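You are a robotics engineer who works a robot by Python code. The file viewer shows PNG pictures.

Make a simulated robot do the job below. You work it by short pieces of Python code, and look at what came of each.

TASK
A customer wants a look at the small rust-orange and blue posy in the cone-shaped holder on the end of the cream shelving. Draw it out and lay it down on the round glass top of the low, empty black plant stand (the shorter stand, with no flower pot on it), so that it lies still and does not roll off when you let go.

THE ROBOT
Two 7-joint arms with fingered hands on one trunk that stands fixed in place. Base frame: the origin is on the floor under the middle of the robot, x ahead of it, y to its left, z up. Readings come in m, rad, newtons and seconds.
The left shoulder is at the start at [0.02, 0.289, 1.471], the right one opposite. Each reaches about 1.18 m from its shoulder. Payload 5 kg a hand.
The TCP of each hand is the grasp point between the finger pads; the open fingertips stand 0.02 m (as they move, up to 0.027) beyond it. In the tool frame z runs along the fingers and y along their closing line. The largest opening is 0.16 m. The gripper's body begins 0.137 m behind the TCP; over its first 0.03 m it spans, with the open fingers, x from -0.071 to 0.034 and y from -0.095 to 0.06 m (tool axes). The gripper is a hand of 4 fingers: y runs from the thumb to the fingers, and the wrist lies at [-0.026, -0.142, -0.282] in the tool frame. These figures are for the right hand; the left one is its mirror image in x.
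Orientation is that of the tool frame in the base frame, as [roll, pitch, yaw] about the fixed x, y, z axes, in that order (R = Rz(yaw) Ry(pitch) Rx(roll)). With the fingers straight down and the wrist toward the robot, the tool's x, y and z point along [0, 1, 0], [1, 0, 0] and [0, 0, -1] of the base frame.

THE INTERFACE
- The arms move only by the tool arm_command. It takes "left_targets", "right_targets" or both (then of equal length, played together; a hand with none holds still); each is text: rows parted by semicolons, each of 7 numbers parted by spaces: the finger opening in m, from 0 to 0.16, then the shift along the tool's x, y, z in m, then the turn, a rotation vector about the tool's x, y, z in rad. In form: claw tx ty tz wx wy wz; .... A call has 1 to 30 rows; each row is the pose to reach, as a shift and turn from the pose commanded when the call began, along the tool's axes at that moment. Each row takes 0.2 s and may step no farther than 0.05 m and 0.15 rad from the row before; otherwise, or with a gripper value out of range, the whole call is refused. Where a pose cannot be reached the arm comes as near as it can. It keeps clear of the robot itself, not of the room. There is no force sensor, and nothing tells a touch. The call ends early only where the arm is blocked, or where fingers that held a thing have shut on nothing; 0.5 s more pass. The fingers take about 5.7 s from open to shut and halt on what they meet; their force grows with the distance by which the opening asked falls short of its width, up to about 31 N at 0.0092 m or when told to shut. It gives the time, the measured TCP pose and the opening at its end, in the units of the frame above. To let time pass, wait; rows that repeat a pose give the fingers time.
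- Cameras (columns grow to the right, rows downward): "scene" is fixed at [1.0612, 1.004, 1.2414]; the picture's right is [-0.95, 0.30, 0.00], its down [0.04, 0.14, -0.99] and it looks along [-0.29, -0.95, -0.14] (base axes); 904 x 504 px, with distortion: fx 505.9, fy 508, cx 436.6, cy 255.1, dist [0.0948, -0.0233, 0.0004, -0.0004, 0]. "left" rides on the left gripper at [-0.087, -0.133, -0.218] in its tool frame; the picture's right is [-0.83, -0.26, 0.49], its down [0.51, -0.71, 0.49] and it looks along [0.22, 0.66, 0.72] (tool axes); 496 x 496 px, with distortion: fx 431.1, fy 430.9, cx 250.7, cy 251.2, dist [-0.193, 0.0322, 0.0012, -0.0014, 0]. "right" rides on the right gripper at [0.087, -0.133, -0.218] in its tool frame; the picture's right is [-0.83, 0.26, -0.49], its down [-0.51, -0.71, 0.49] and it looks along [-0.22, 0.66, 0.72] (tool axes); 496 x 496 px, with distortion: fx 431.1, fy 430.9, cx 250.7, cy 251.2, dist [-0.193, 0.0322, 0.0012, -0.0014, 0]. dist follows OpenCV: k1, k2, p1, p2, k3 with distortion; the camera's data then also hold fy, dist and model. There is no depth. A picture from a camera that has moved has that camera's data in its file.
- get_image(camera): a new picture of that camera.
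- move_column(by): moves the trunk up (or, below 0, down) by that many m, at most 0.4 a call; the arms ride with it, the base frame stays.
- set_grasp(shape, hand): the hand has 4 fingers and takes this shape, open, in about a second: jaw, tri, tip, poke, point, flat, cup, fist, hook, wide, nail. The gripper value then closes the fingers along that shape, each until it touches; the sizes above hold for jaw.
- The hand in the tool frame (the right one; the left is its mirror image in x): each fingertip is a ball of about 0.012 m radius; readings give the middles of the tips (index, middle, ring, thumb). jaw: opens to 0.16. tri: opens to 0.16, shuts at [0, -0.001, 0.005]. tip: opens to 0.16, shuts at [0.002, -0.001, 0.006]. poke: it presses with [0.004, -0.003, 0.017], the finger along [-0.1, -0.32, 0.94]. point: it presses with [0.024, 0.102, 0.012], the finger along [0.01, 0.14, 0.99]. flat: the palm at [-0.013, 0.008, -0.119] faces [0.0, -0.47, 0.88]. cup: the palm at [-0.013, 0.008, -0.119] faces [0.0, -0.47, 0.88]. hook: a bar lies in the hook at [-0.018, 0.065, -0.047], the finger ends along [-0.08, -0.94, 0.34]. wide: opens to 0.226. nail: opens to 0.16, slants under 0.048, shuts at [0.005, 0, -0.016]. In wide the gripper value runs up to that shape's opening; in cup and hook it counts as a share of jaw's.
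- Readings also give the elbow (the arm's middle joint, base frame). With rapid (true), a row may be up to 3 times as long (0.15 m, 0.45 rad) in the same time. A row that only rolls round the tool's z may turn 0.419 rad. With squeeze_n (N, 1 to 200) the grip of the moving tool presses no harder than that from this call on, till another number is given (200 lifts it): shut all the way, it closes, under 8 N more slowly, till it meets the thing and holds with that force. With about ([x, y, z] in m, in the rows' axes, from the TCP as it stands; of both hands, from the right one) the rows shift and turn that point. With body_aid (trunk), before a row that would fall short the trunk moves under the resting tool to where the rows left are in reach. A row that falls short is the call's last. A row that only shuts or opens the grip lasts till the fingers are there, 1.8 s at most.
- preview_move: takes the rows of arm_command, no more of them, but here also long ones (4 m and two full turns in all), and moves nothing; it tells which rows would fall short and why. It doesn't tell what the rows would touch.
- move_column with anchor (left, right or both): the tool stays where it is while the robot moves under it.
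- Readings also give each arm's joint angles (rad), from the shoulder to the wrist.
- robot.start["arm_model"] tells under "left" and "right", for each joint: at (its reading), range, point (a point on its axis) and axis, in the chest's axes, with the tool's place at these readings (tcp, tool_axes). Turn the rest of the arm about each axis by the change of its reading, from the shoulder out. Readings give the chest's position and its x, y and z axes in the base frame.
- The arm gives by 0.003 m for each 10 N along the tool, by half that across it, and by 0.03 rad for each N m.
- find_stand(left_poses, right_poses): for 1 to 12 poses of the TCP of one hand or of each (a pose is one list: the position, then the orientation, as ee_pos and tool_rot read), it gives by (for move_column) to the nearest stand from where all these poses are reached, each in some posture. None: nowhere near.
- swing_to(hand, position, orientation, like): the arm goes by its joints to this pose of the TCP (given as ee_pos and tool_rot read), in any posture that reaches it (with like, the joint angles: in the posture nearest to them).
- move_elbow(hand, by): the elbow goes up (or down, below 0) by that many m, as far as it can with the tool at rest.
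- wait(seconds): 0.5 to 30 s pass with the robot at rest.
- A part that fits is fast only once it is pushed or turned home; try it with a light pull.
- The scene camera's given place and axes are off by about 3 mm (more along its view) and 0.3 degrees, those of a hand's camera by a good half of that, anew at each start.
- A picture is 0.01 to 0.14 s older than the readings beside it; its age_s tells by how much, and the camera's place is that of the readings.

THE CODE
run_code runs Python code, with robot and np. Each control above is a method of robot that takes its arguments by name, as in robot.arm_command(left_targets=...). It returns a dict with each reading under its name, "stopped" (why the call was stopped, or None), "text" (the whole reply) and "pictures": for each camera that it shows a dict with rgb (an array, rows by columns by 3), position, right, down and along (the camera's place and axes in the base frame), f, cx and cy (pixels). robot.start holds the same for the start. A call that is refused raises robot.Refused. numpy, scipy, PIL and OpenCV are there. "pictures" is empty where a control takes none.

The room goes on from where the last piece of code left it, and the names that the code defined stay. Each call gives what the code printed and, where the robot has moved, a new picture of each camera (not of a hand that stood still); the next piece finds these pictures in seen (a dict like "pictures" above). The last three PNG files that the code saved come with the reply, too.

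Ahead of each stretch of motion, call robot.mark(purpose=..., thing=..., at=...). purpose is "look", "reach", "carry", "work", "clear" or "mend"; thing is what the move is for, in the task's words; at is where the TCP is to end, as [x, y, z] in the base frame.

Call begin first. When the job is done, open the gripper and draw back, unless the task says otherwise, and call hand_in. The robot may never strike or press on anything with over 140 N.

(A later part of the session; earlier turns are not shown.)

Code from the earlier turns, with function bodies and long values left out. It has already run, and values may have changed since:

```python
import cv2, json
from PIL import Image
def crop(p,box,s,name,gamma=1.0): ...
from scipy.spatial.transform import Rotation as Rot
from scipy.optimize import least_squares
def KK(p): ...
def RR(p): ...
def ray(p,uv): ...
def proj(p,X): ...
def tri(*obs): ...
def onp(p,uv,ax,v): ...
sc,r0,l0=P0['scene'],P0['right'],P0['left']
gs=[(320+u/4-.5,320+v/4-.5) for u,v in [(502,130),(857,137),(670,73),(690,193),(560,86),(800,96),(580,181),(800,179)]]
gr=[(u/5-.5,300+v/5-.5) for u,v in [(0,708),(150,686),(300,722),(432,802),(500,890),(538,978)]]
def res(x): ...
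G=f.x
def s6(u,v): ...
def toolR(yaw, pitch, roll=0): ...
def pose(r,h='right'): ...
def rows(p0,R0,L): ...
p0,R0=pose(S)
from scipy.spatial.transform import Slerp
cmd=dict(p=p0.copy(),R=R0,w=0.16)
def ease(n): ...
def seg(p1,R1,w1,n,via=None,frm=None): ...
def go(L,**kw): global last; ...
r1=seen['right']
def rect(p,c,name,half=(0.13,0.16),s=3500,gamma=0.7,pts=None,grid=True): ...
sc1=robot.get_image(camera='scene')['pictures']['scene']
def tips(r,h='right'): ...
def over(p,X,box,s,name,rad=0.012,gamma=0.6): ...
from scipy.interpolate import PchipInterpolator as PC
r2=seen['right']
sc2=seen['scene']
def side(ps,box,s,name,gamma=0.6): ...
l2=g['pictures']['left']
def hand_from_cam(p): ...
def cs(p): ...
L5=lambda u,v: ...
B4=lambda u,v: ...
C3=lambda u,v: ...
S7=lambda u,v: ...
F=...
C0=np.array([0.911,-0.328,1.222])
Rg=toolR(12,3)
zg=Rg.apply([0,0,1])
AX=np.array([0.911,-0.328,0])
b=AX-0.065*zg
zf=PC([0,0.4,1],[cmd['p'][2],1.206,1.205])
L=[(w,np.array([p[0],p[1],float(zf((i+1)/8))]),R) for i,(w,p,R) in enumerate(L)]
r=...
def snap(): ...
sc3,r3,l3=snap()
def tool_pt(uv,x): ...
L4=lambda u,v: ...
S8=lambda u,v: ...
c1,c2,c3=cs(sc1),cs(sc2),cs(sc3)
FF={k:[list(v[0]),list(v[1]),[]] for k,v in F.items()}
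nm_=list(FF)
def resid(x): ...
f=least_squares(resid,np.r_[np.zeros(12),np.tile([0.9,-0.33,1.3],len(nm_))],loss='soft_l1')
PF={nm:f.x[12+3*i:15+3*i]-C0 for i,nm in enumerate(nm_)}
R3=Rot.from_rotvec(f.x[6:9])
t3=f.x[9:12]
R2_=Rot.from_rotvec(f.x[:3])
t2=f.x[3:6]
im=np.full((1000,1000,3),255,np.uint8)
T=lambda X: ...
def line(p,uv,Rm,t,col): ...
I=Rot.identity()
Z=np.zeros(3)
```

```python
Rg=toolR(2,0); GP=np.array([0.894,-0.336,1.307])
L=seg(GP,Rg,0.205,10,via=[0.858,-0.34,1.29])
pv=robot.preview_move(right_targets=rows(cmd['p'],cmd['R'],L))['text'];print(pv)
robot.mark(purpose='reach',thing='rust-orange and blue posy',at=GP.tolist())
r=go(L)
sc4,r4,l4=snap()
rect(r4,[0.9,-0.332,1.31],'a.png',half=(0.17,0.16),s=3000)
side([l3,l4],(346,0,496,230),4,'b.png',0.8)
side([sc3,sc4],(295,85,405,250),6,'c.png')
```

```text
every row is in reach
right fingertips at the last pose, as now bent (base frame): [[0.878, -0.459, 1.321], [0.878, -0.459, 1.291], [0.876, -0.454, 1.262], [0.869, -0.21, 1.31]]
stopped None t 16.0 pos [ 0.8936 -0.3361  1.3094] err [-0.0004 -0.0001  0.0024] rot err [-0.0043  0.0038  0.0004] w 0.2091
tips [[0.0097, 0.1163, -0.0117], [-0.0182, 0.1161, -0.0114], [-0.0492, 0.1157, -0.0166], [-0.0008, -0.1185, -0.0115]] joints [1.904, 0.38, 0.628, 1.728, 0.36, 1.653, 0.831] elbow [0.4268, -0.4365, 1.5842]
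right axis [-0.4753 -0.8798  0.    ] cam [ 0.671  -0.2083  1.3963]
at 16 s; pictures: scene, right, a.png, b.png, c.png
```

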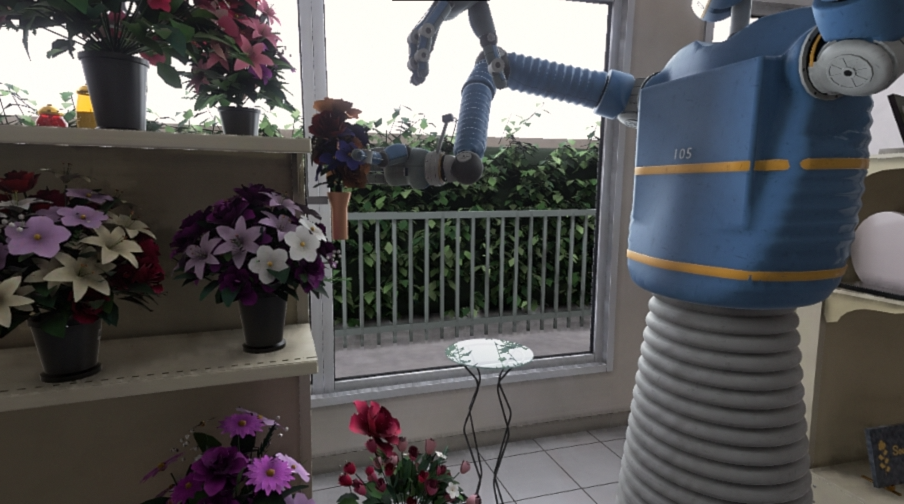

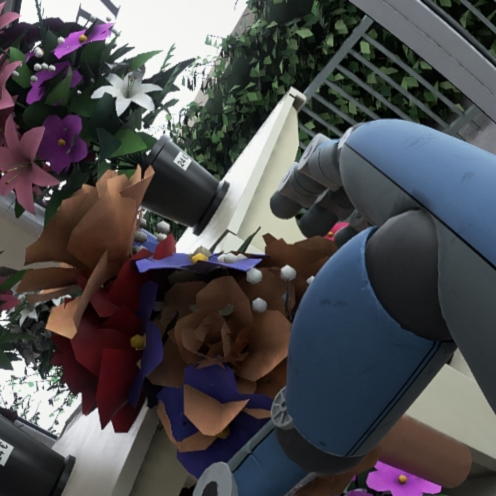

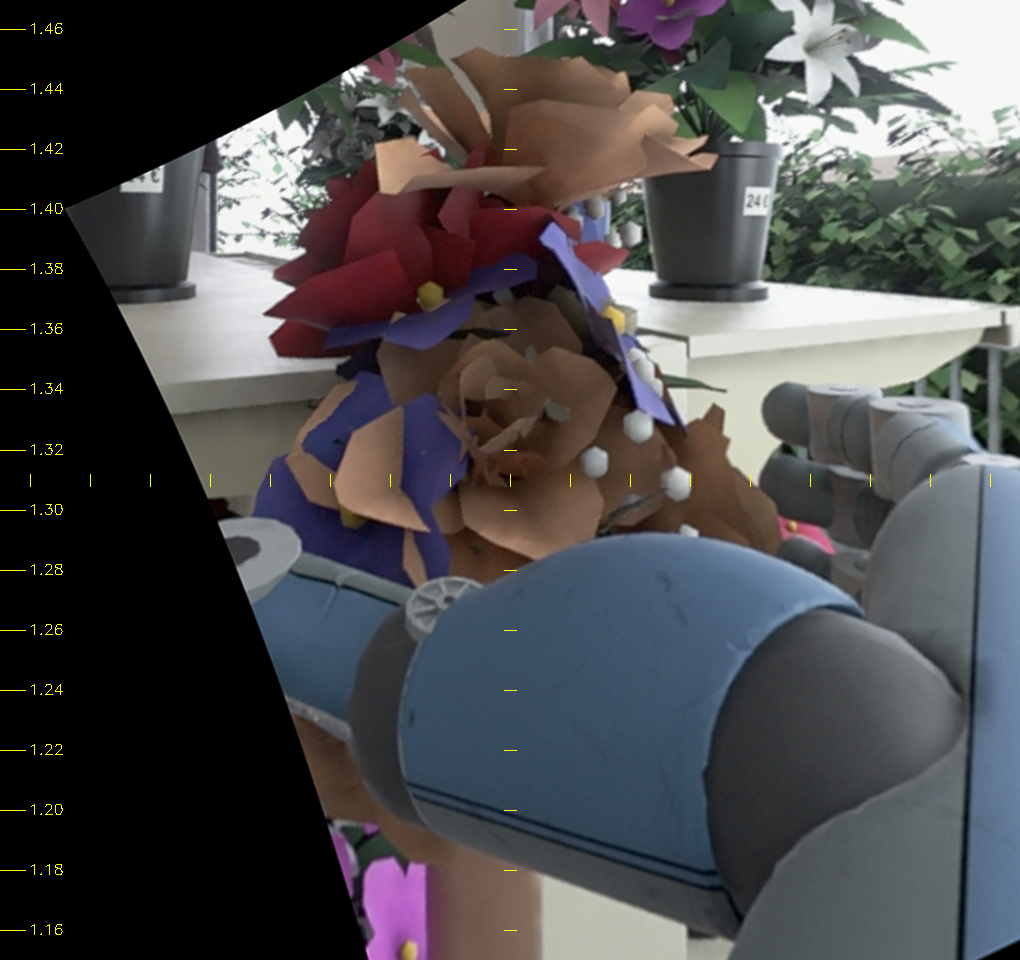

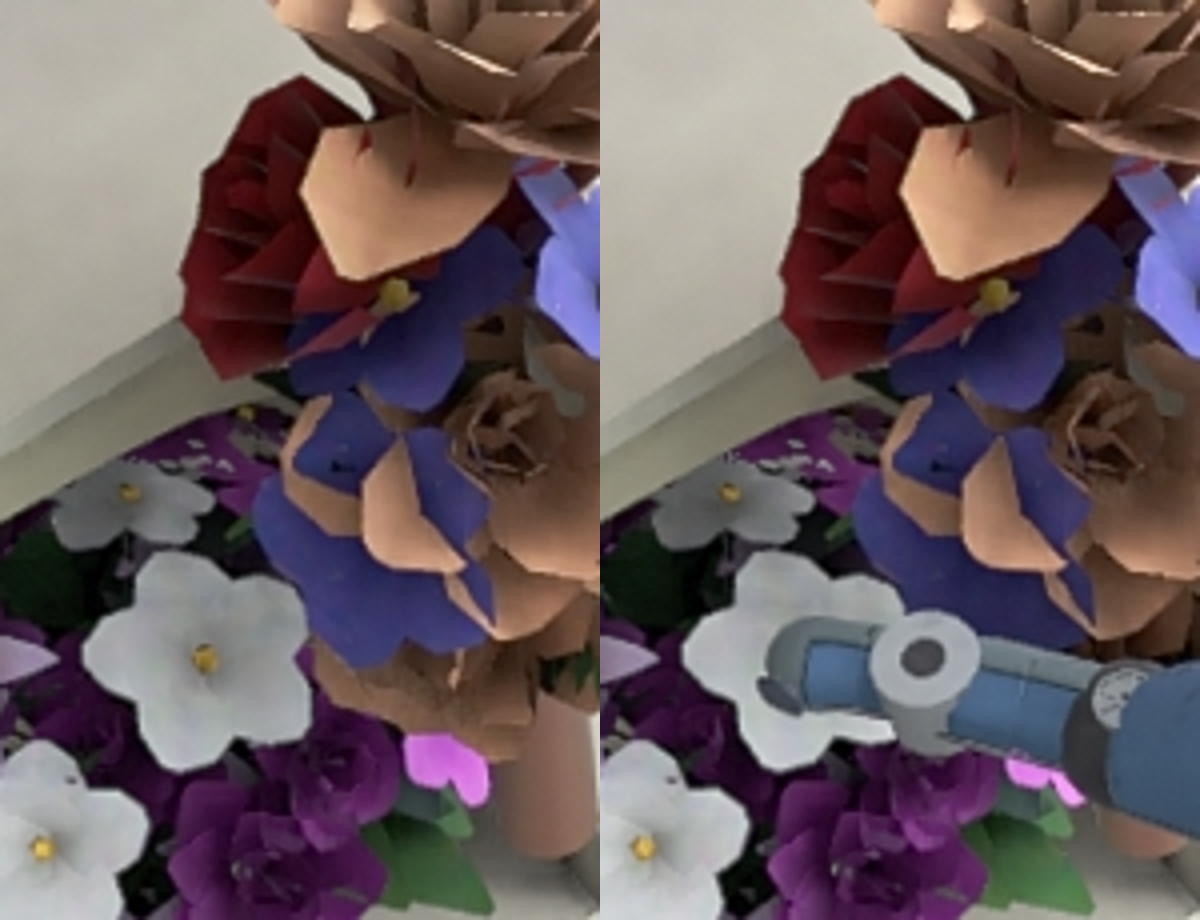

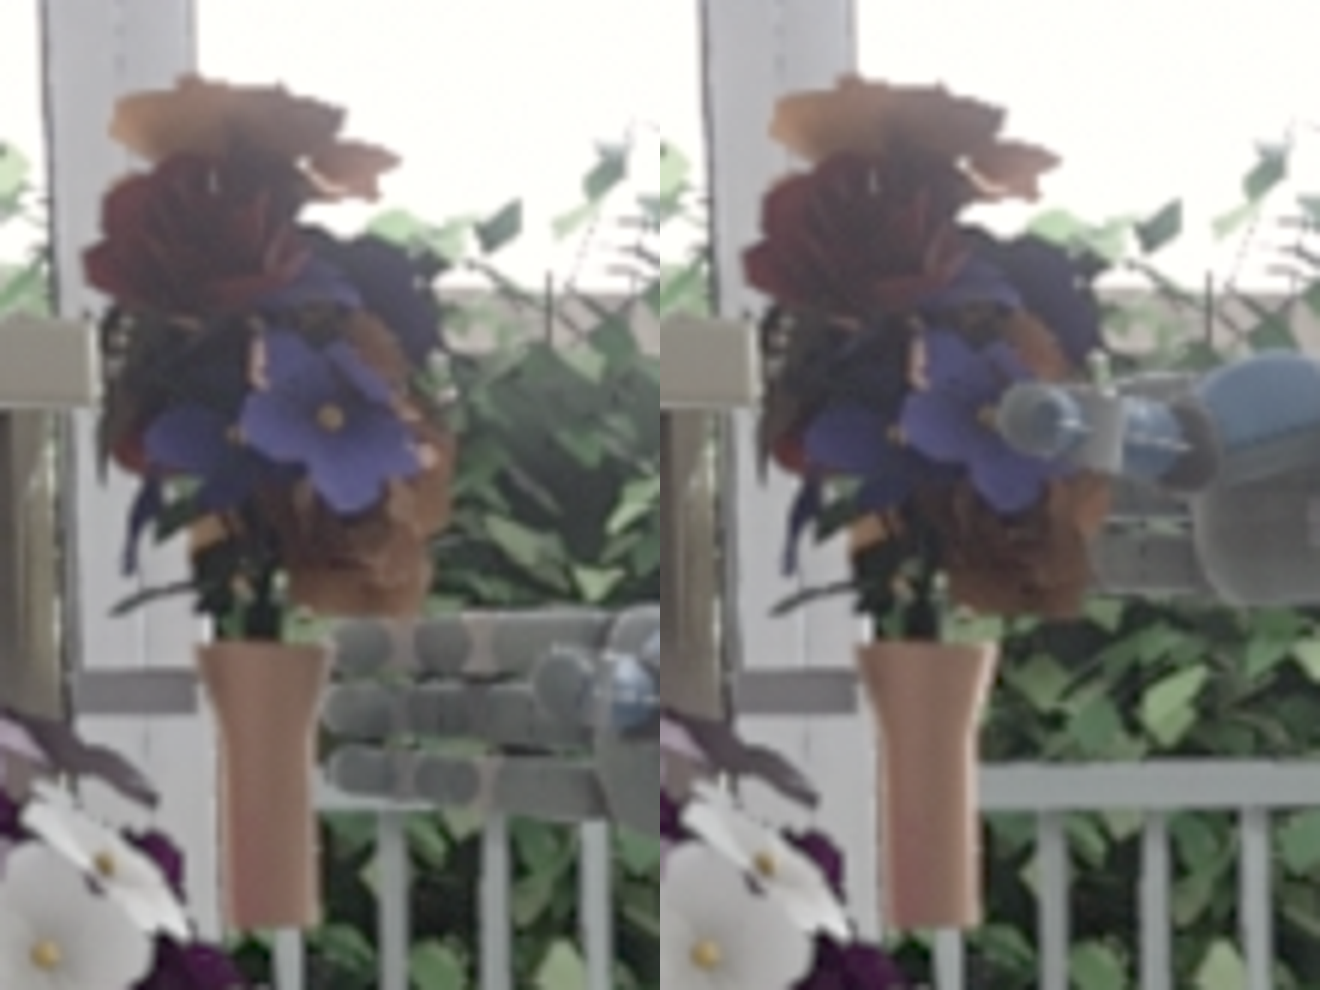

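```python
r=go([(0.0,cmd['p'],cmd['R'])]*2,squeeze_n=10)
sc5,r5,l5=snap()
side([r4,r5],(0,120,360,496),2,'a.png',0.7)
side([l4,l5],(346,0,496,230),4,'b.png',0.8)
side([sc4,sc5],(295,85,405,250),6,'c.png')
```

```text
stopped None t 19.0 pos [ 0.8935 -0.3361  1.3095] err [-0.0005 -0.0001  0.0025] rot err [ 0.0005  0.0038 -0.0029] w 0.1523
tips [[0.0107, 0.0842, 0.0062], [-0.0182, 0.0932, 0.0059], [-0.0474, 0.0889, 0.0003], [0.0006, -0.0885, 0.0043]] joints [1.906, 0.38, 0.627, 1.728, 0.36, 1.653, 0.829] elbow [0.4268, -0.4365, 1.5842]
at 19 s; pictures: scene, right, a.png, b.png, c.png
```

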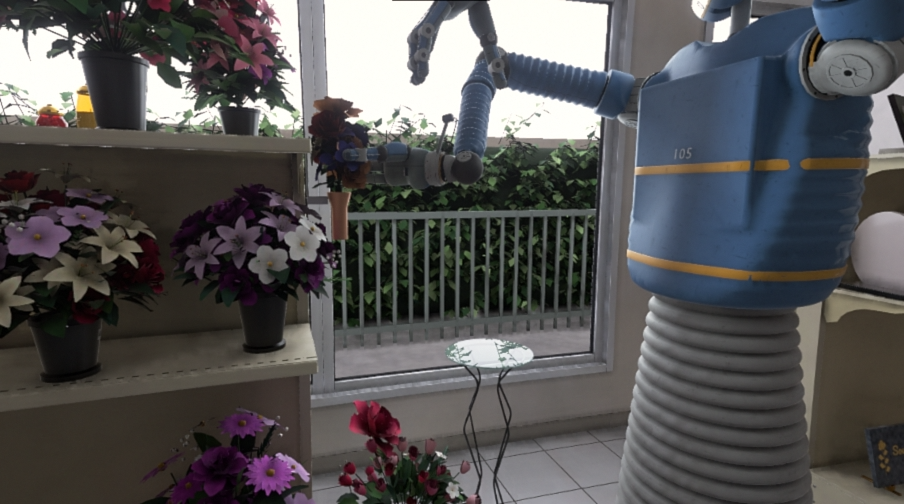

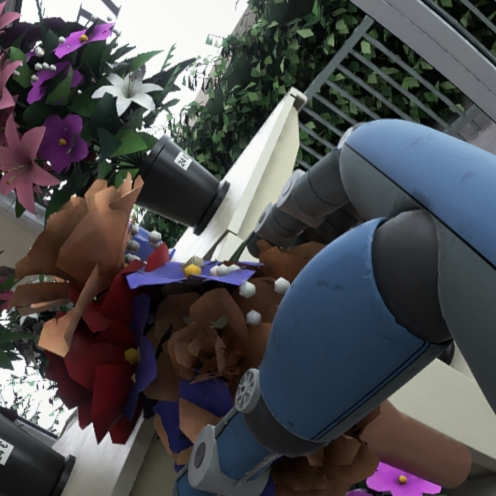

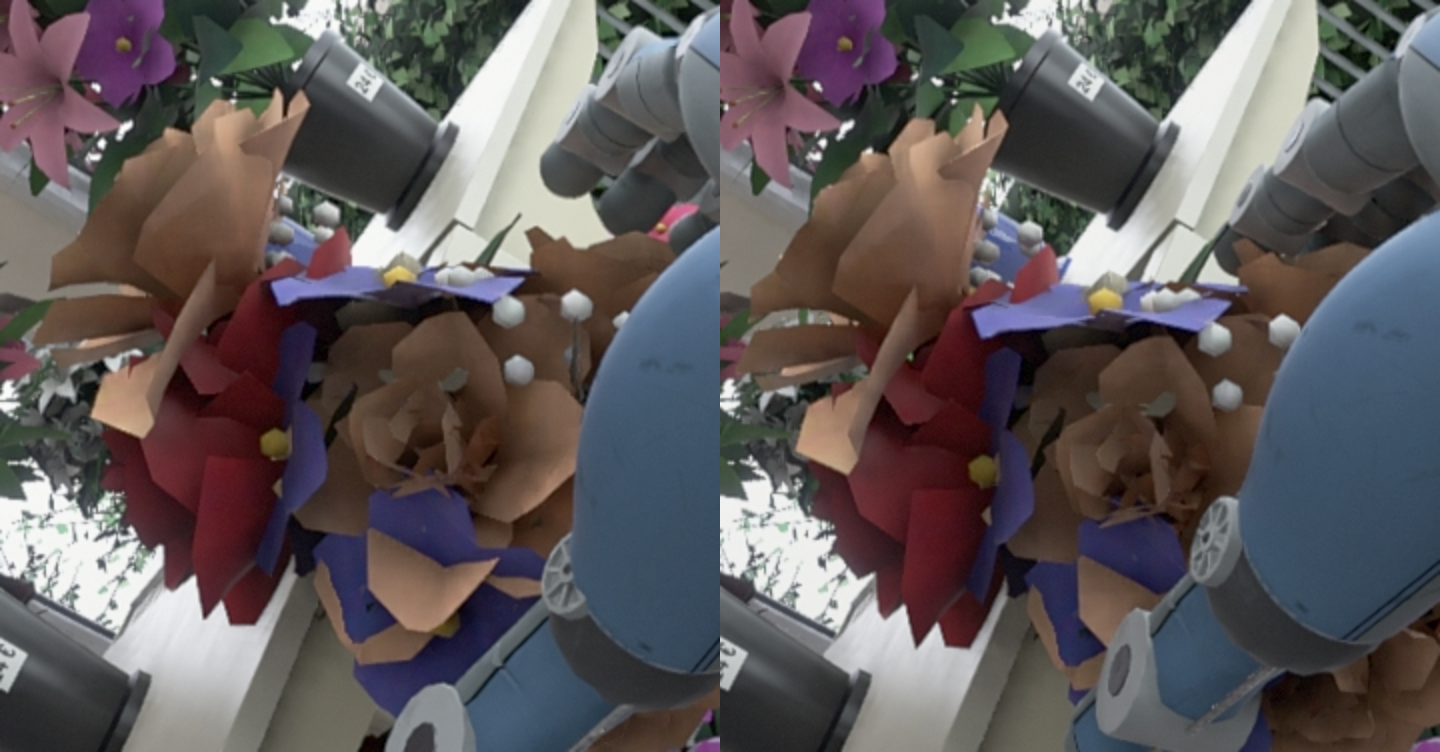

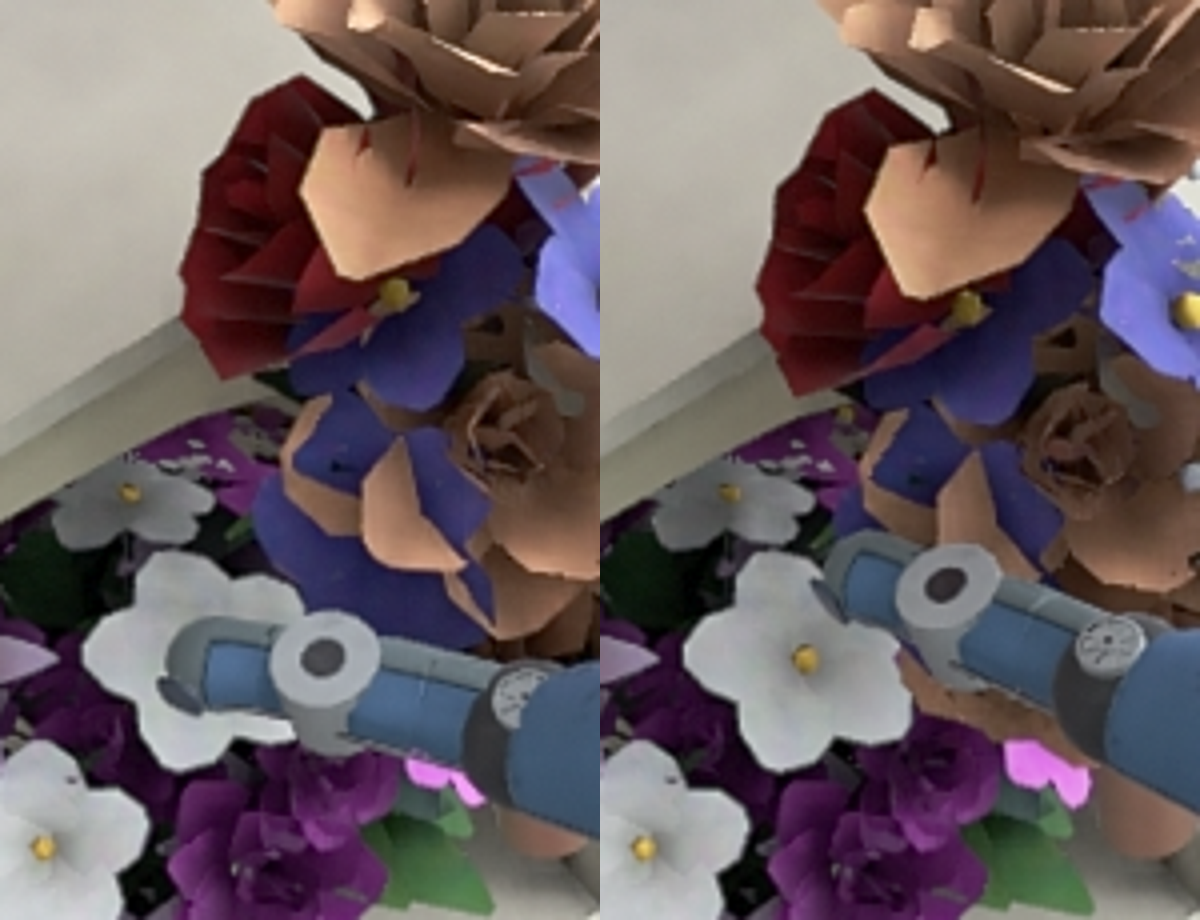

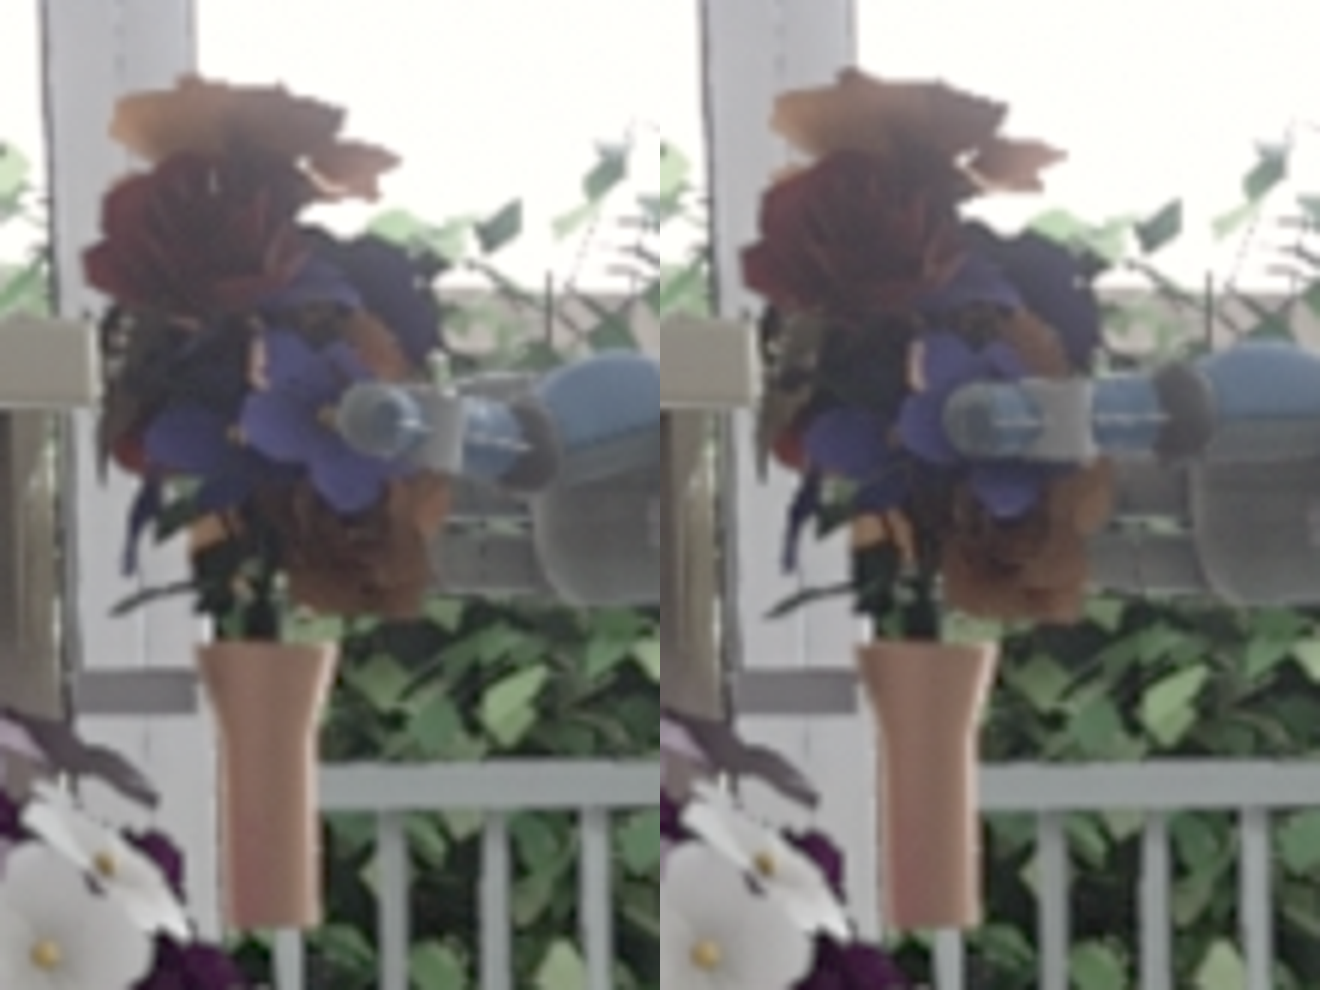

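```python
up=cmd['p']+[0,0.002,0.15]
L=seg(up,cmd['R'],0.0,14)
pv=robot.preview_move(right_targets=rows(cmd['p'],cmd['R'],L))['text'];print(pv)
if pv.startswith('every'):
    robot.mark(purpose='carry',thing='rust-orange and blue posy',at=up.tolist())
    r=go(L)
    sc6,r6,l6=snap()
    side([r5,r6],(0,120,496,496),2,'a.png',0.7)
    crop(l6,(0,0,496,496),2,'b.png',0.8)
    side([sc5,sc6],(285,25,405,250),5,'c.png')
```

```text
every row is in reach
right fingertips at the last pose, as now bent (base frame): [[0.902, -0.417, 1.471], [0.902, -0.425, 1.441], [0.896, -0.422, 1.412], [0.894, -0.243, 1.46]]
stopped None t 22.1 pos [ 0.8937 -0.3337  1.4598] err [-0.0003  0.0003  0.0028] rot err [-0.0005 -0.0001 -0.0018] w 0.1524
tips [[0.0109, 0.0842, 0.0057], [-0.0182, 0.0922, 0.006], [-0.0491, 0.0882, 0.001], [0.0006, -0.0885, 0.0043]] joints [2.154, 0.438, 0.681, 1.819, 0.475, 1.59, 0.658] elbow [0.3802, -0.4604, 1.6779]
at 22 s; pictures: scene, right, a.png, b.png, c.png
```

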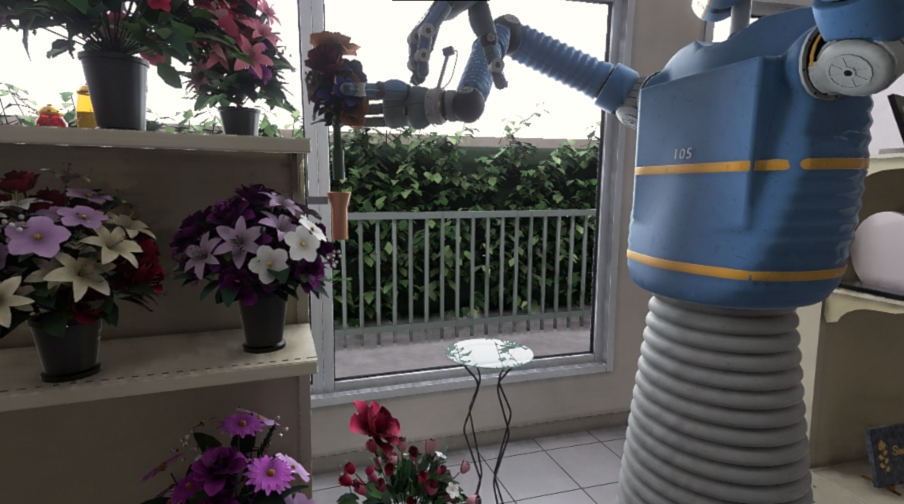

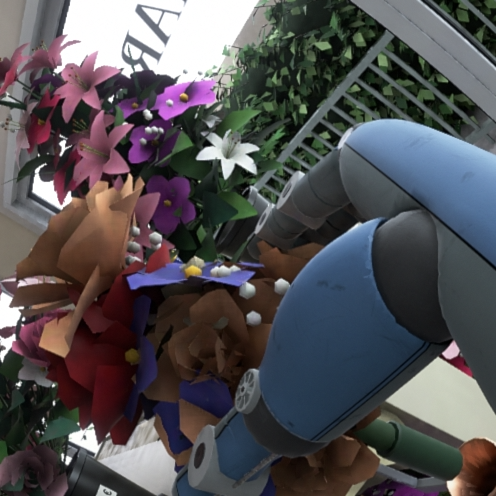

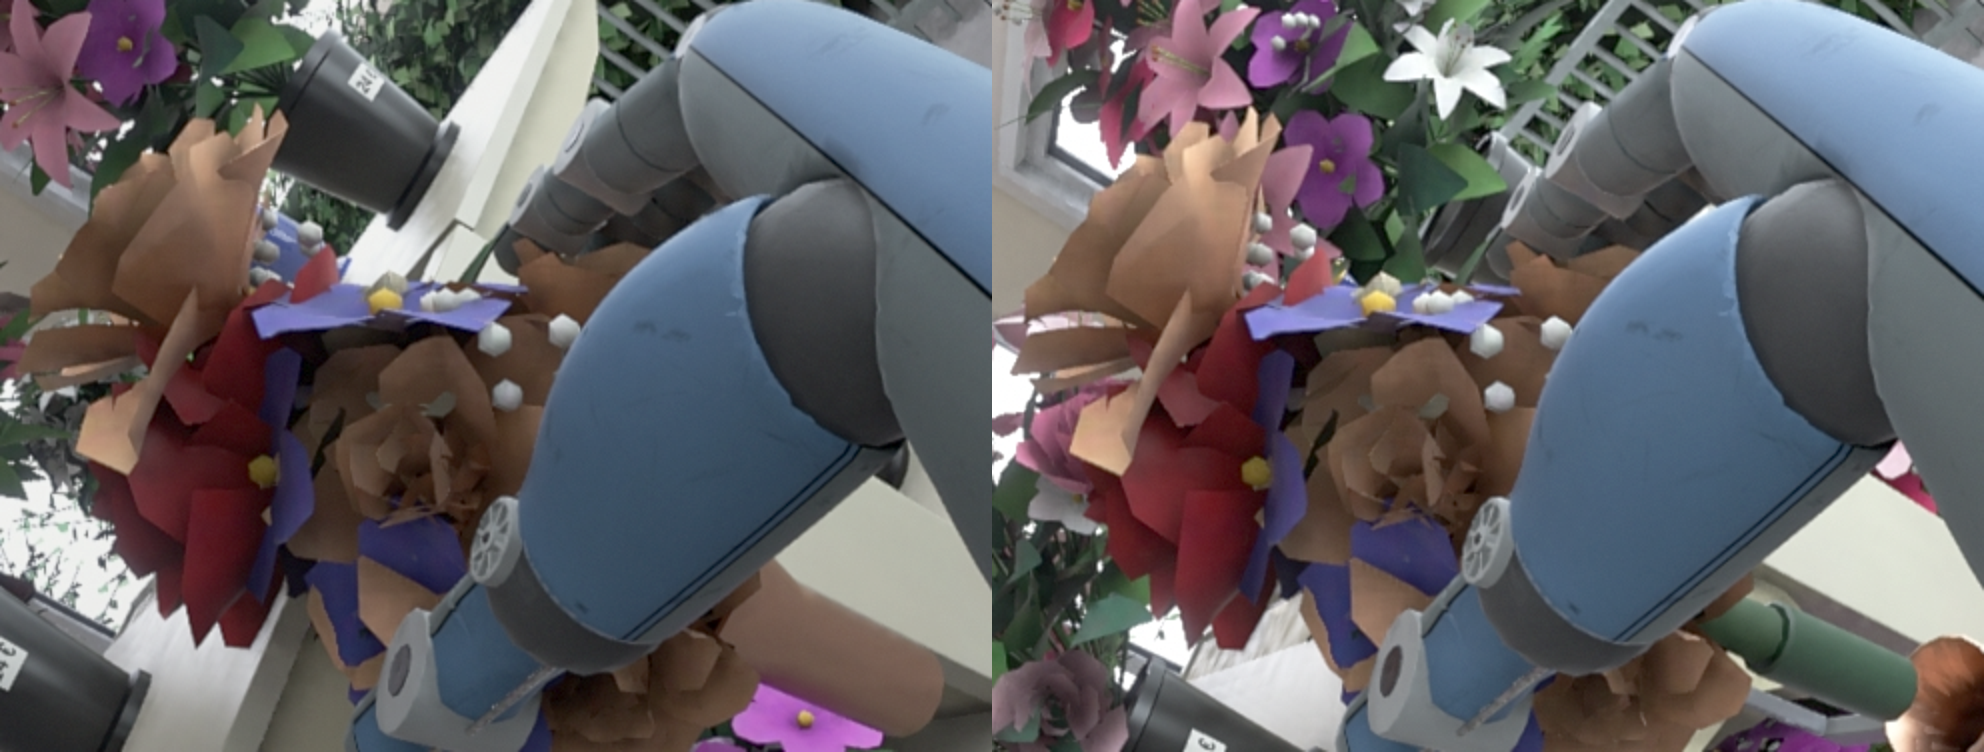

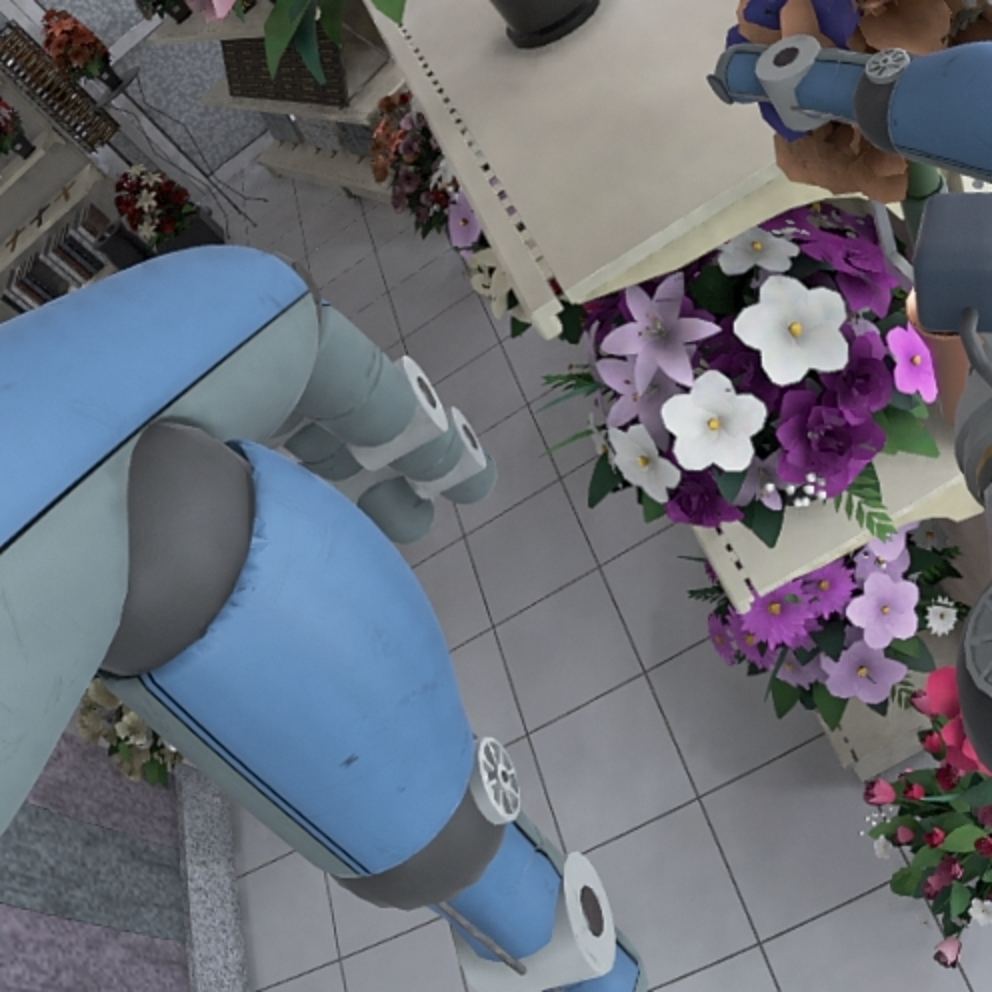

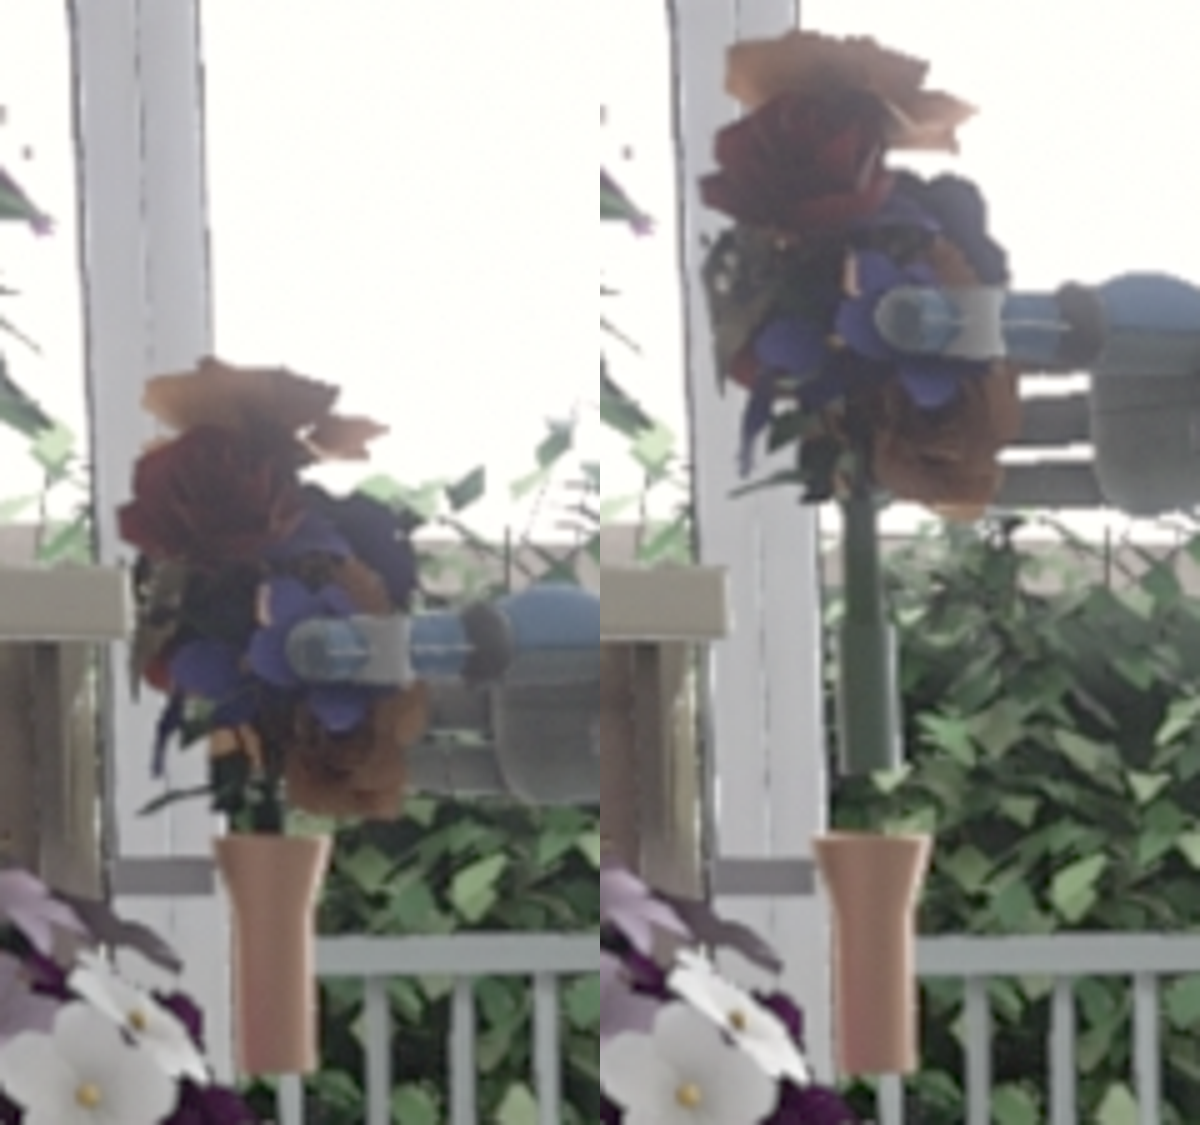

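```python
def res(x):
    return [np.linalg.norm(onp(p,uv,2,x[2])[:2]-x[:2])-x[3] for p,l in((cs(sc),gs),(r0,gr)) for uv in l]
f=least_squares(res,G);G=f.x;print(G)
def downR(yaw,tilt=0):
    y=np.radians(yaw);x=np.array([np.cos(y),np.sin(y),0]);z=np.array([0,0,-1.])
    return Rot.from_matrix(np.c_[x,np.cross(z,x),z])*Rot.from_rotvec([0,np.radians(tilt),0])
Rp=downR(-18,3);print(Rp.apply([1,0,0]))
hov=np.array([G[0],G[1],G[2]+0.055])-Rp.apply([-0.052,0.0,0.082]);print(hov)
def arc(p1,R1,w,n,v1,v2,r0_=0.12,r1_=0.92):
    s=np.linspace(0,1,400)[:,None];a=cmd['p']
    P=(1-s)**3*a+3*s*(1-s)**2*np.array(v1)+3*s*s*(1-s)*np.array(v2)+s**3*p1
    d=np.r_[0,np.cumsum(np.linalg.norm(np.diff(P,axis=0),axis=1))]
    v=np.minimum(1,np.minimum(np.arange(n)+.5,n-np.arange(n)-.5)/(n*.22));u=np.cumsum(v)/v.sum()
    sl=Slerp([0,1],Rot.concatenate([cmd['R'],R1]));L=[]
    for q in u:
        e=np.clip((q-r0_)/(r1_-r0_),0,1);e=e*e*(3-2*e)
        L.append((w,np.array([np.interp(q*d[-1],d,P[:,k]) for k in range(3)]),sl(e)))
    print('len',d[-1],'max step',np.diff(u).max()*d[-1],max((L[i][2].inv()*L[i+1][2]).magnitude() for i in range(n-1)))
    return L
L=arc(hov,Rp,0.0,30,[0.66,-0.47,1.46],hov+[0.06,0.0,0.33])
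for w,p,R in L[::3]: print(p,'stem end',p+R.apply([-0.205,0,0.018]),'top',p+R.apply([0.143,0,0.08]),'wrist',p+R.apply([-0.026,-0.142,-0.282]))
print(robot.preview_move(right_targets=rows(cmd['p'],cmd['R'],L))['text'])
print(robot.preview_move(right_targets=rows(cmd['p'],cmd['R'],L[2::3]+[(0,hov-[0,0,0.08],Rp)]))['text'])
```

```text
[ 0.3712 -0.5895  0.6587  0.1551]
[ 0.9498 -0.3086  0.0523]
[ 0.4165 -0.6042  0.7983]
len 0.9245487900259234 max step 0.03946974135945082 0.12396625927334466
[ 0.8914 -0.3355  1.457 ] stem end [ 0.9094 -0.3349  1.252 ] top [ 0.9714 -0.3327  1.6   ] wrist [ 0.6046 -0.2034  1.431 ]
[ 0.8529 -0.3582  1.4541] stem end [ 0.8709 -0.3575  1.2491] top [ 0.9328 -0.3554  1.5971] wrist [ 0.5661 -0.2261  1.4281]
[ 0.7718 -0.4072  1.4275] stem end [ 0.7877 -0.4063  1.2223] top [ 0.8532 -0.4048  1.5697] wrist [ 0.4851 -0.2745  1.4046]
[ 0.6858 -0.4606  1.3667] stem end [ 0.6691 -0.4551  1.1617] top [ 0.7887 -0.4639  1.4942] wrist [ 0.4032 -0.3196  1.3922]
[ 0.6131 -0.5059  1.2852] stem end [ 0.5383 -0.4896  1.0942] top [ 0.748  -0.5203  1.3771] wrist [ 0.3589 -0.353   1.3965]
[ 0.5524 -0.5428  1.1906] stem end [ 0.4175 -0.5109  1.0386] top [ 0.7093 -0.5702  1.2289] wrist [ 0.3643 -0.3831  1.3893]
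[ 0.5022 -0.5714  1.0874] stem end [ 0.3268 -0.5235  0.9909] top [ 0.6606 -0.6093  1.0695] wrist [ 0.403  -0.4135  1.3435]
[ 0.4616 -0.5915  0.978 ] stem end [ 0.2703 -0.5323  0.9305] top [ 0.6083 -0.6353  0.9196] wrist [ 0.4381 -0.4403  1.2555]
[ 0.4319 -0.602   0.8714] stem end [ 0.2381 -0.5391  0.8427] top [ 0.5717 -0.6475  0.799 ] wrist [ 0.437  -0.4544  1.1517]
[ 0.4187 -0.6041  0.8101] stem end [ 0.2249 -0.5412  0.7814] top [ 0.5585 -0.6496  0.7377] wrist [ 0.4239 -0.4565  1.0903]
every row is in reach
right fingertips at the last pose, as now bent (base frame): [[0.401, -0.687, 0.795], [0.371, -0.686, 0.794], [0.344, -0.673, 0.797], [0.445, -0.52, 0.796]]
every row is in reach
right fingertips at the last pose, as now bent (base frame): [[0.401, -0.687, 0.715], [0.371, -0.686, 0.714], [0.344, -0.673, 0.717], [0.445, -0.52, 0.716]]
at 22 s; pictures: scene
```

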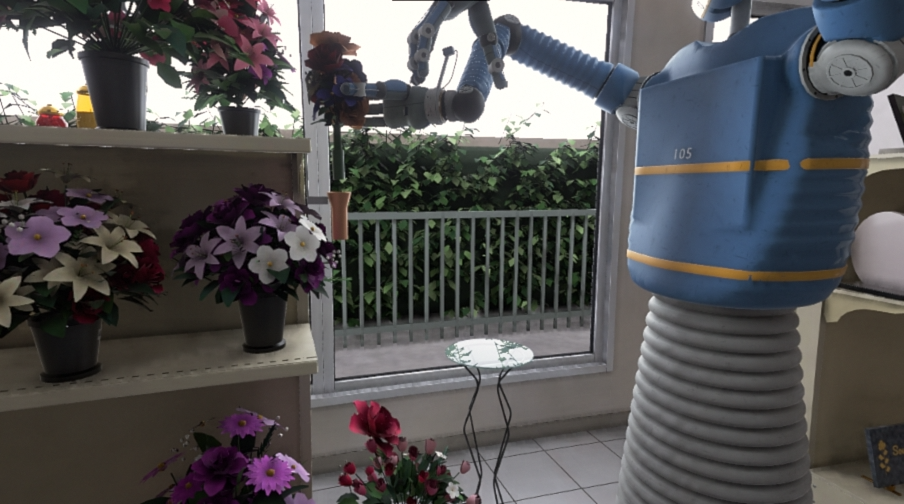

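```python
robot.mark(purpose='carry',thing='rust-orange and blue posy to the glass top of the low plant stand',at=(hov-[0,0,0.055]).tolist())
r=go(L,squeeze_n=13)
sc7,r7,l7=snap()
side([r6,r7],(0,120,496,496),2,'a.png',0.7)
crop(sc7,(425,270,555,385),9,'b.png',0.6)
print(r['chest position'])
```

```text
stopped None t 28.6 pos [ 0.4155 -0.604   0.8004] err [-0.001   0.0002  0.0021] rot err [-0.0047  0.0036  0.0018] w 0.1494
tips [[0.0108, 0.0833, 0.0069], [-0.0182, 0.0922, 0.006], [-0.0483, 0.0879, 0.0001], [0.0006, -0.0885, 0.0043]] joints [1.656, 0.78, 0.316, 1.845, 1.086, 1.08, 0.103] elbow [0.347, -0.5936, 1.4683]
[0.0105, -0.0043, 1.4724]
at 29 s; pictures: scene, right, a.png, b.png
```

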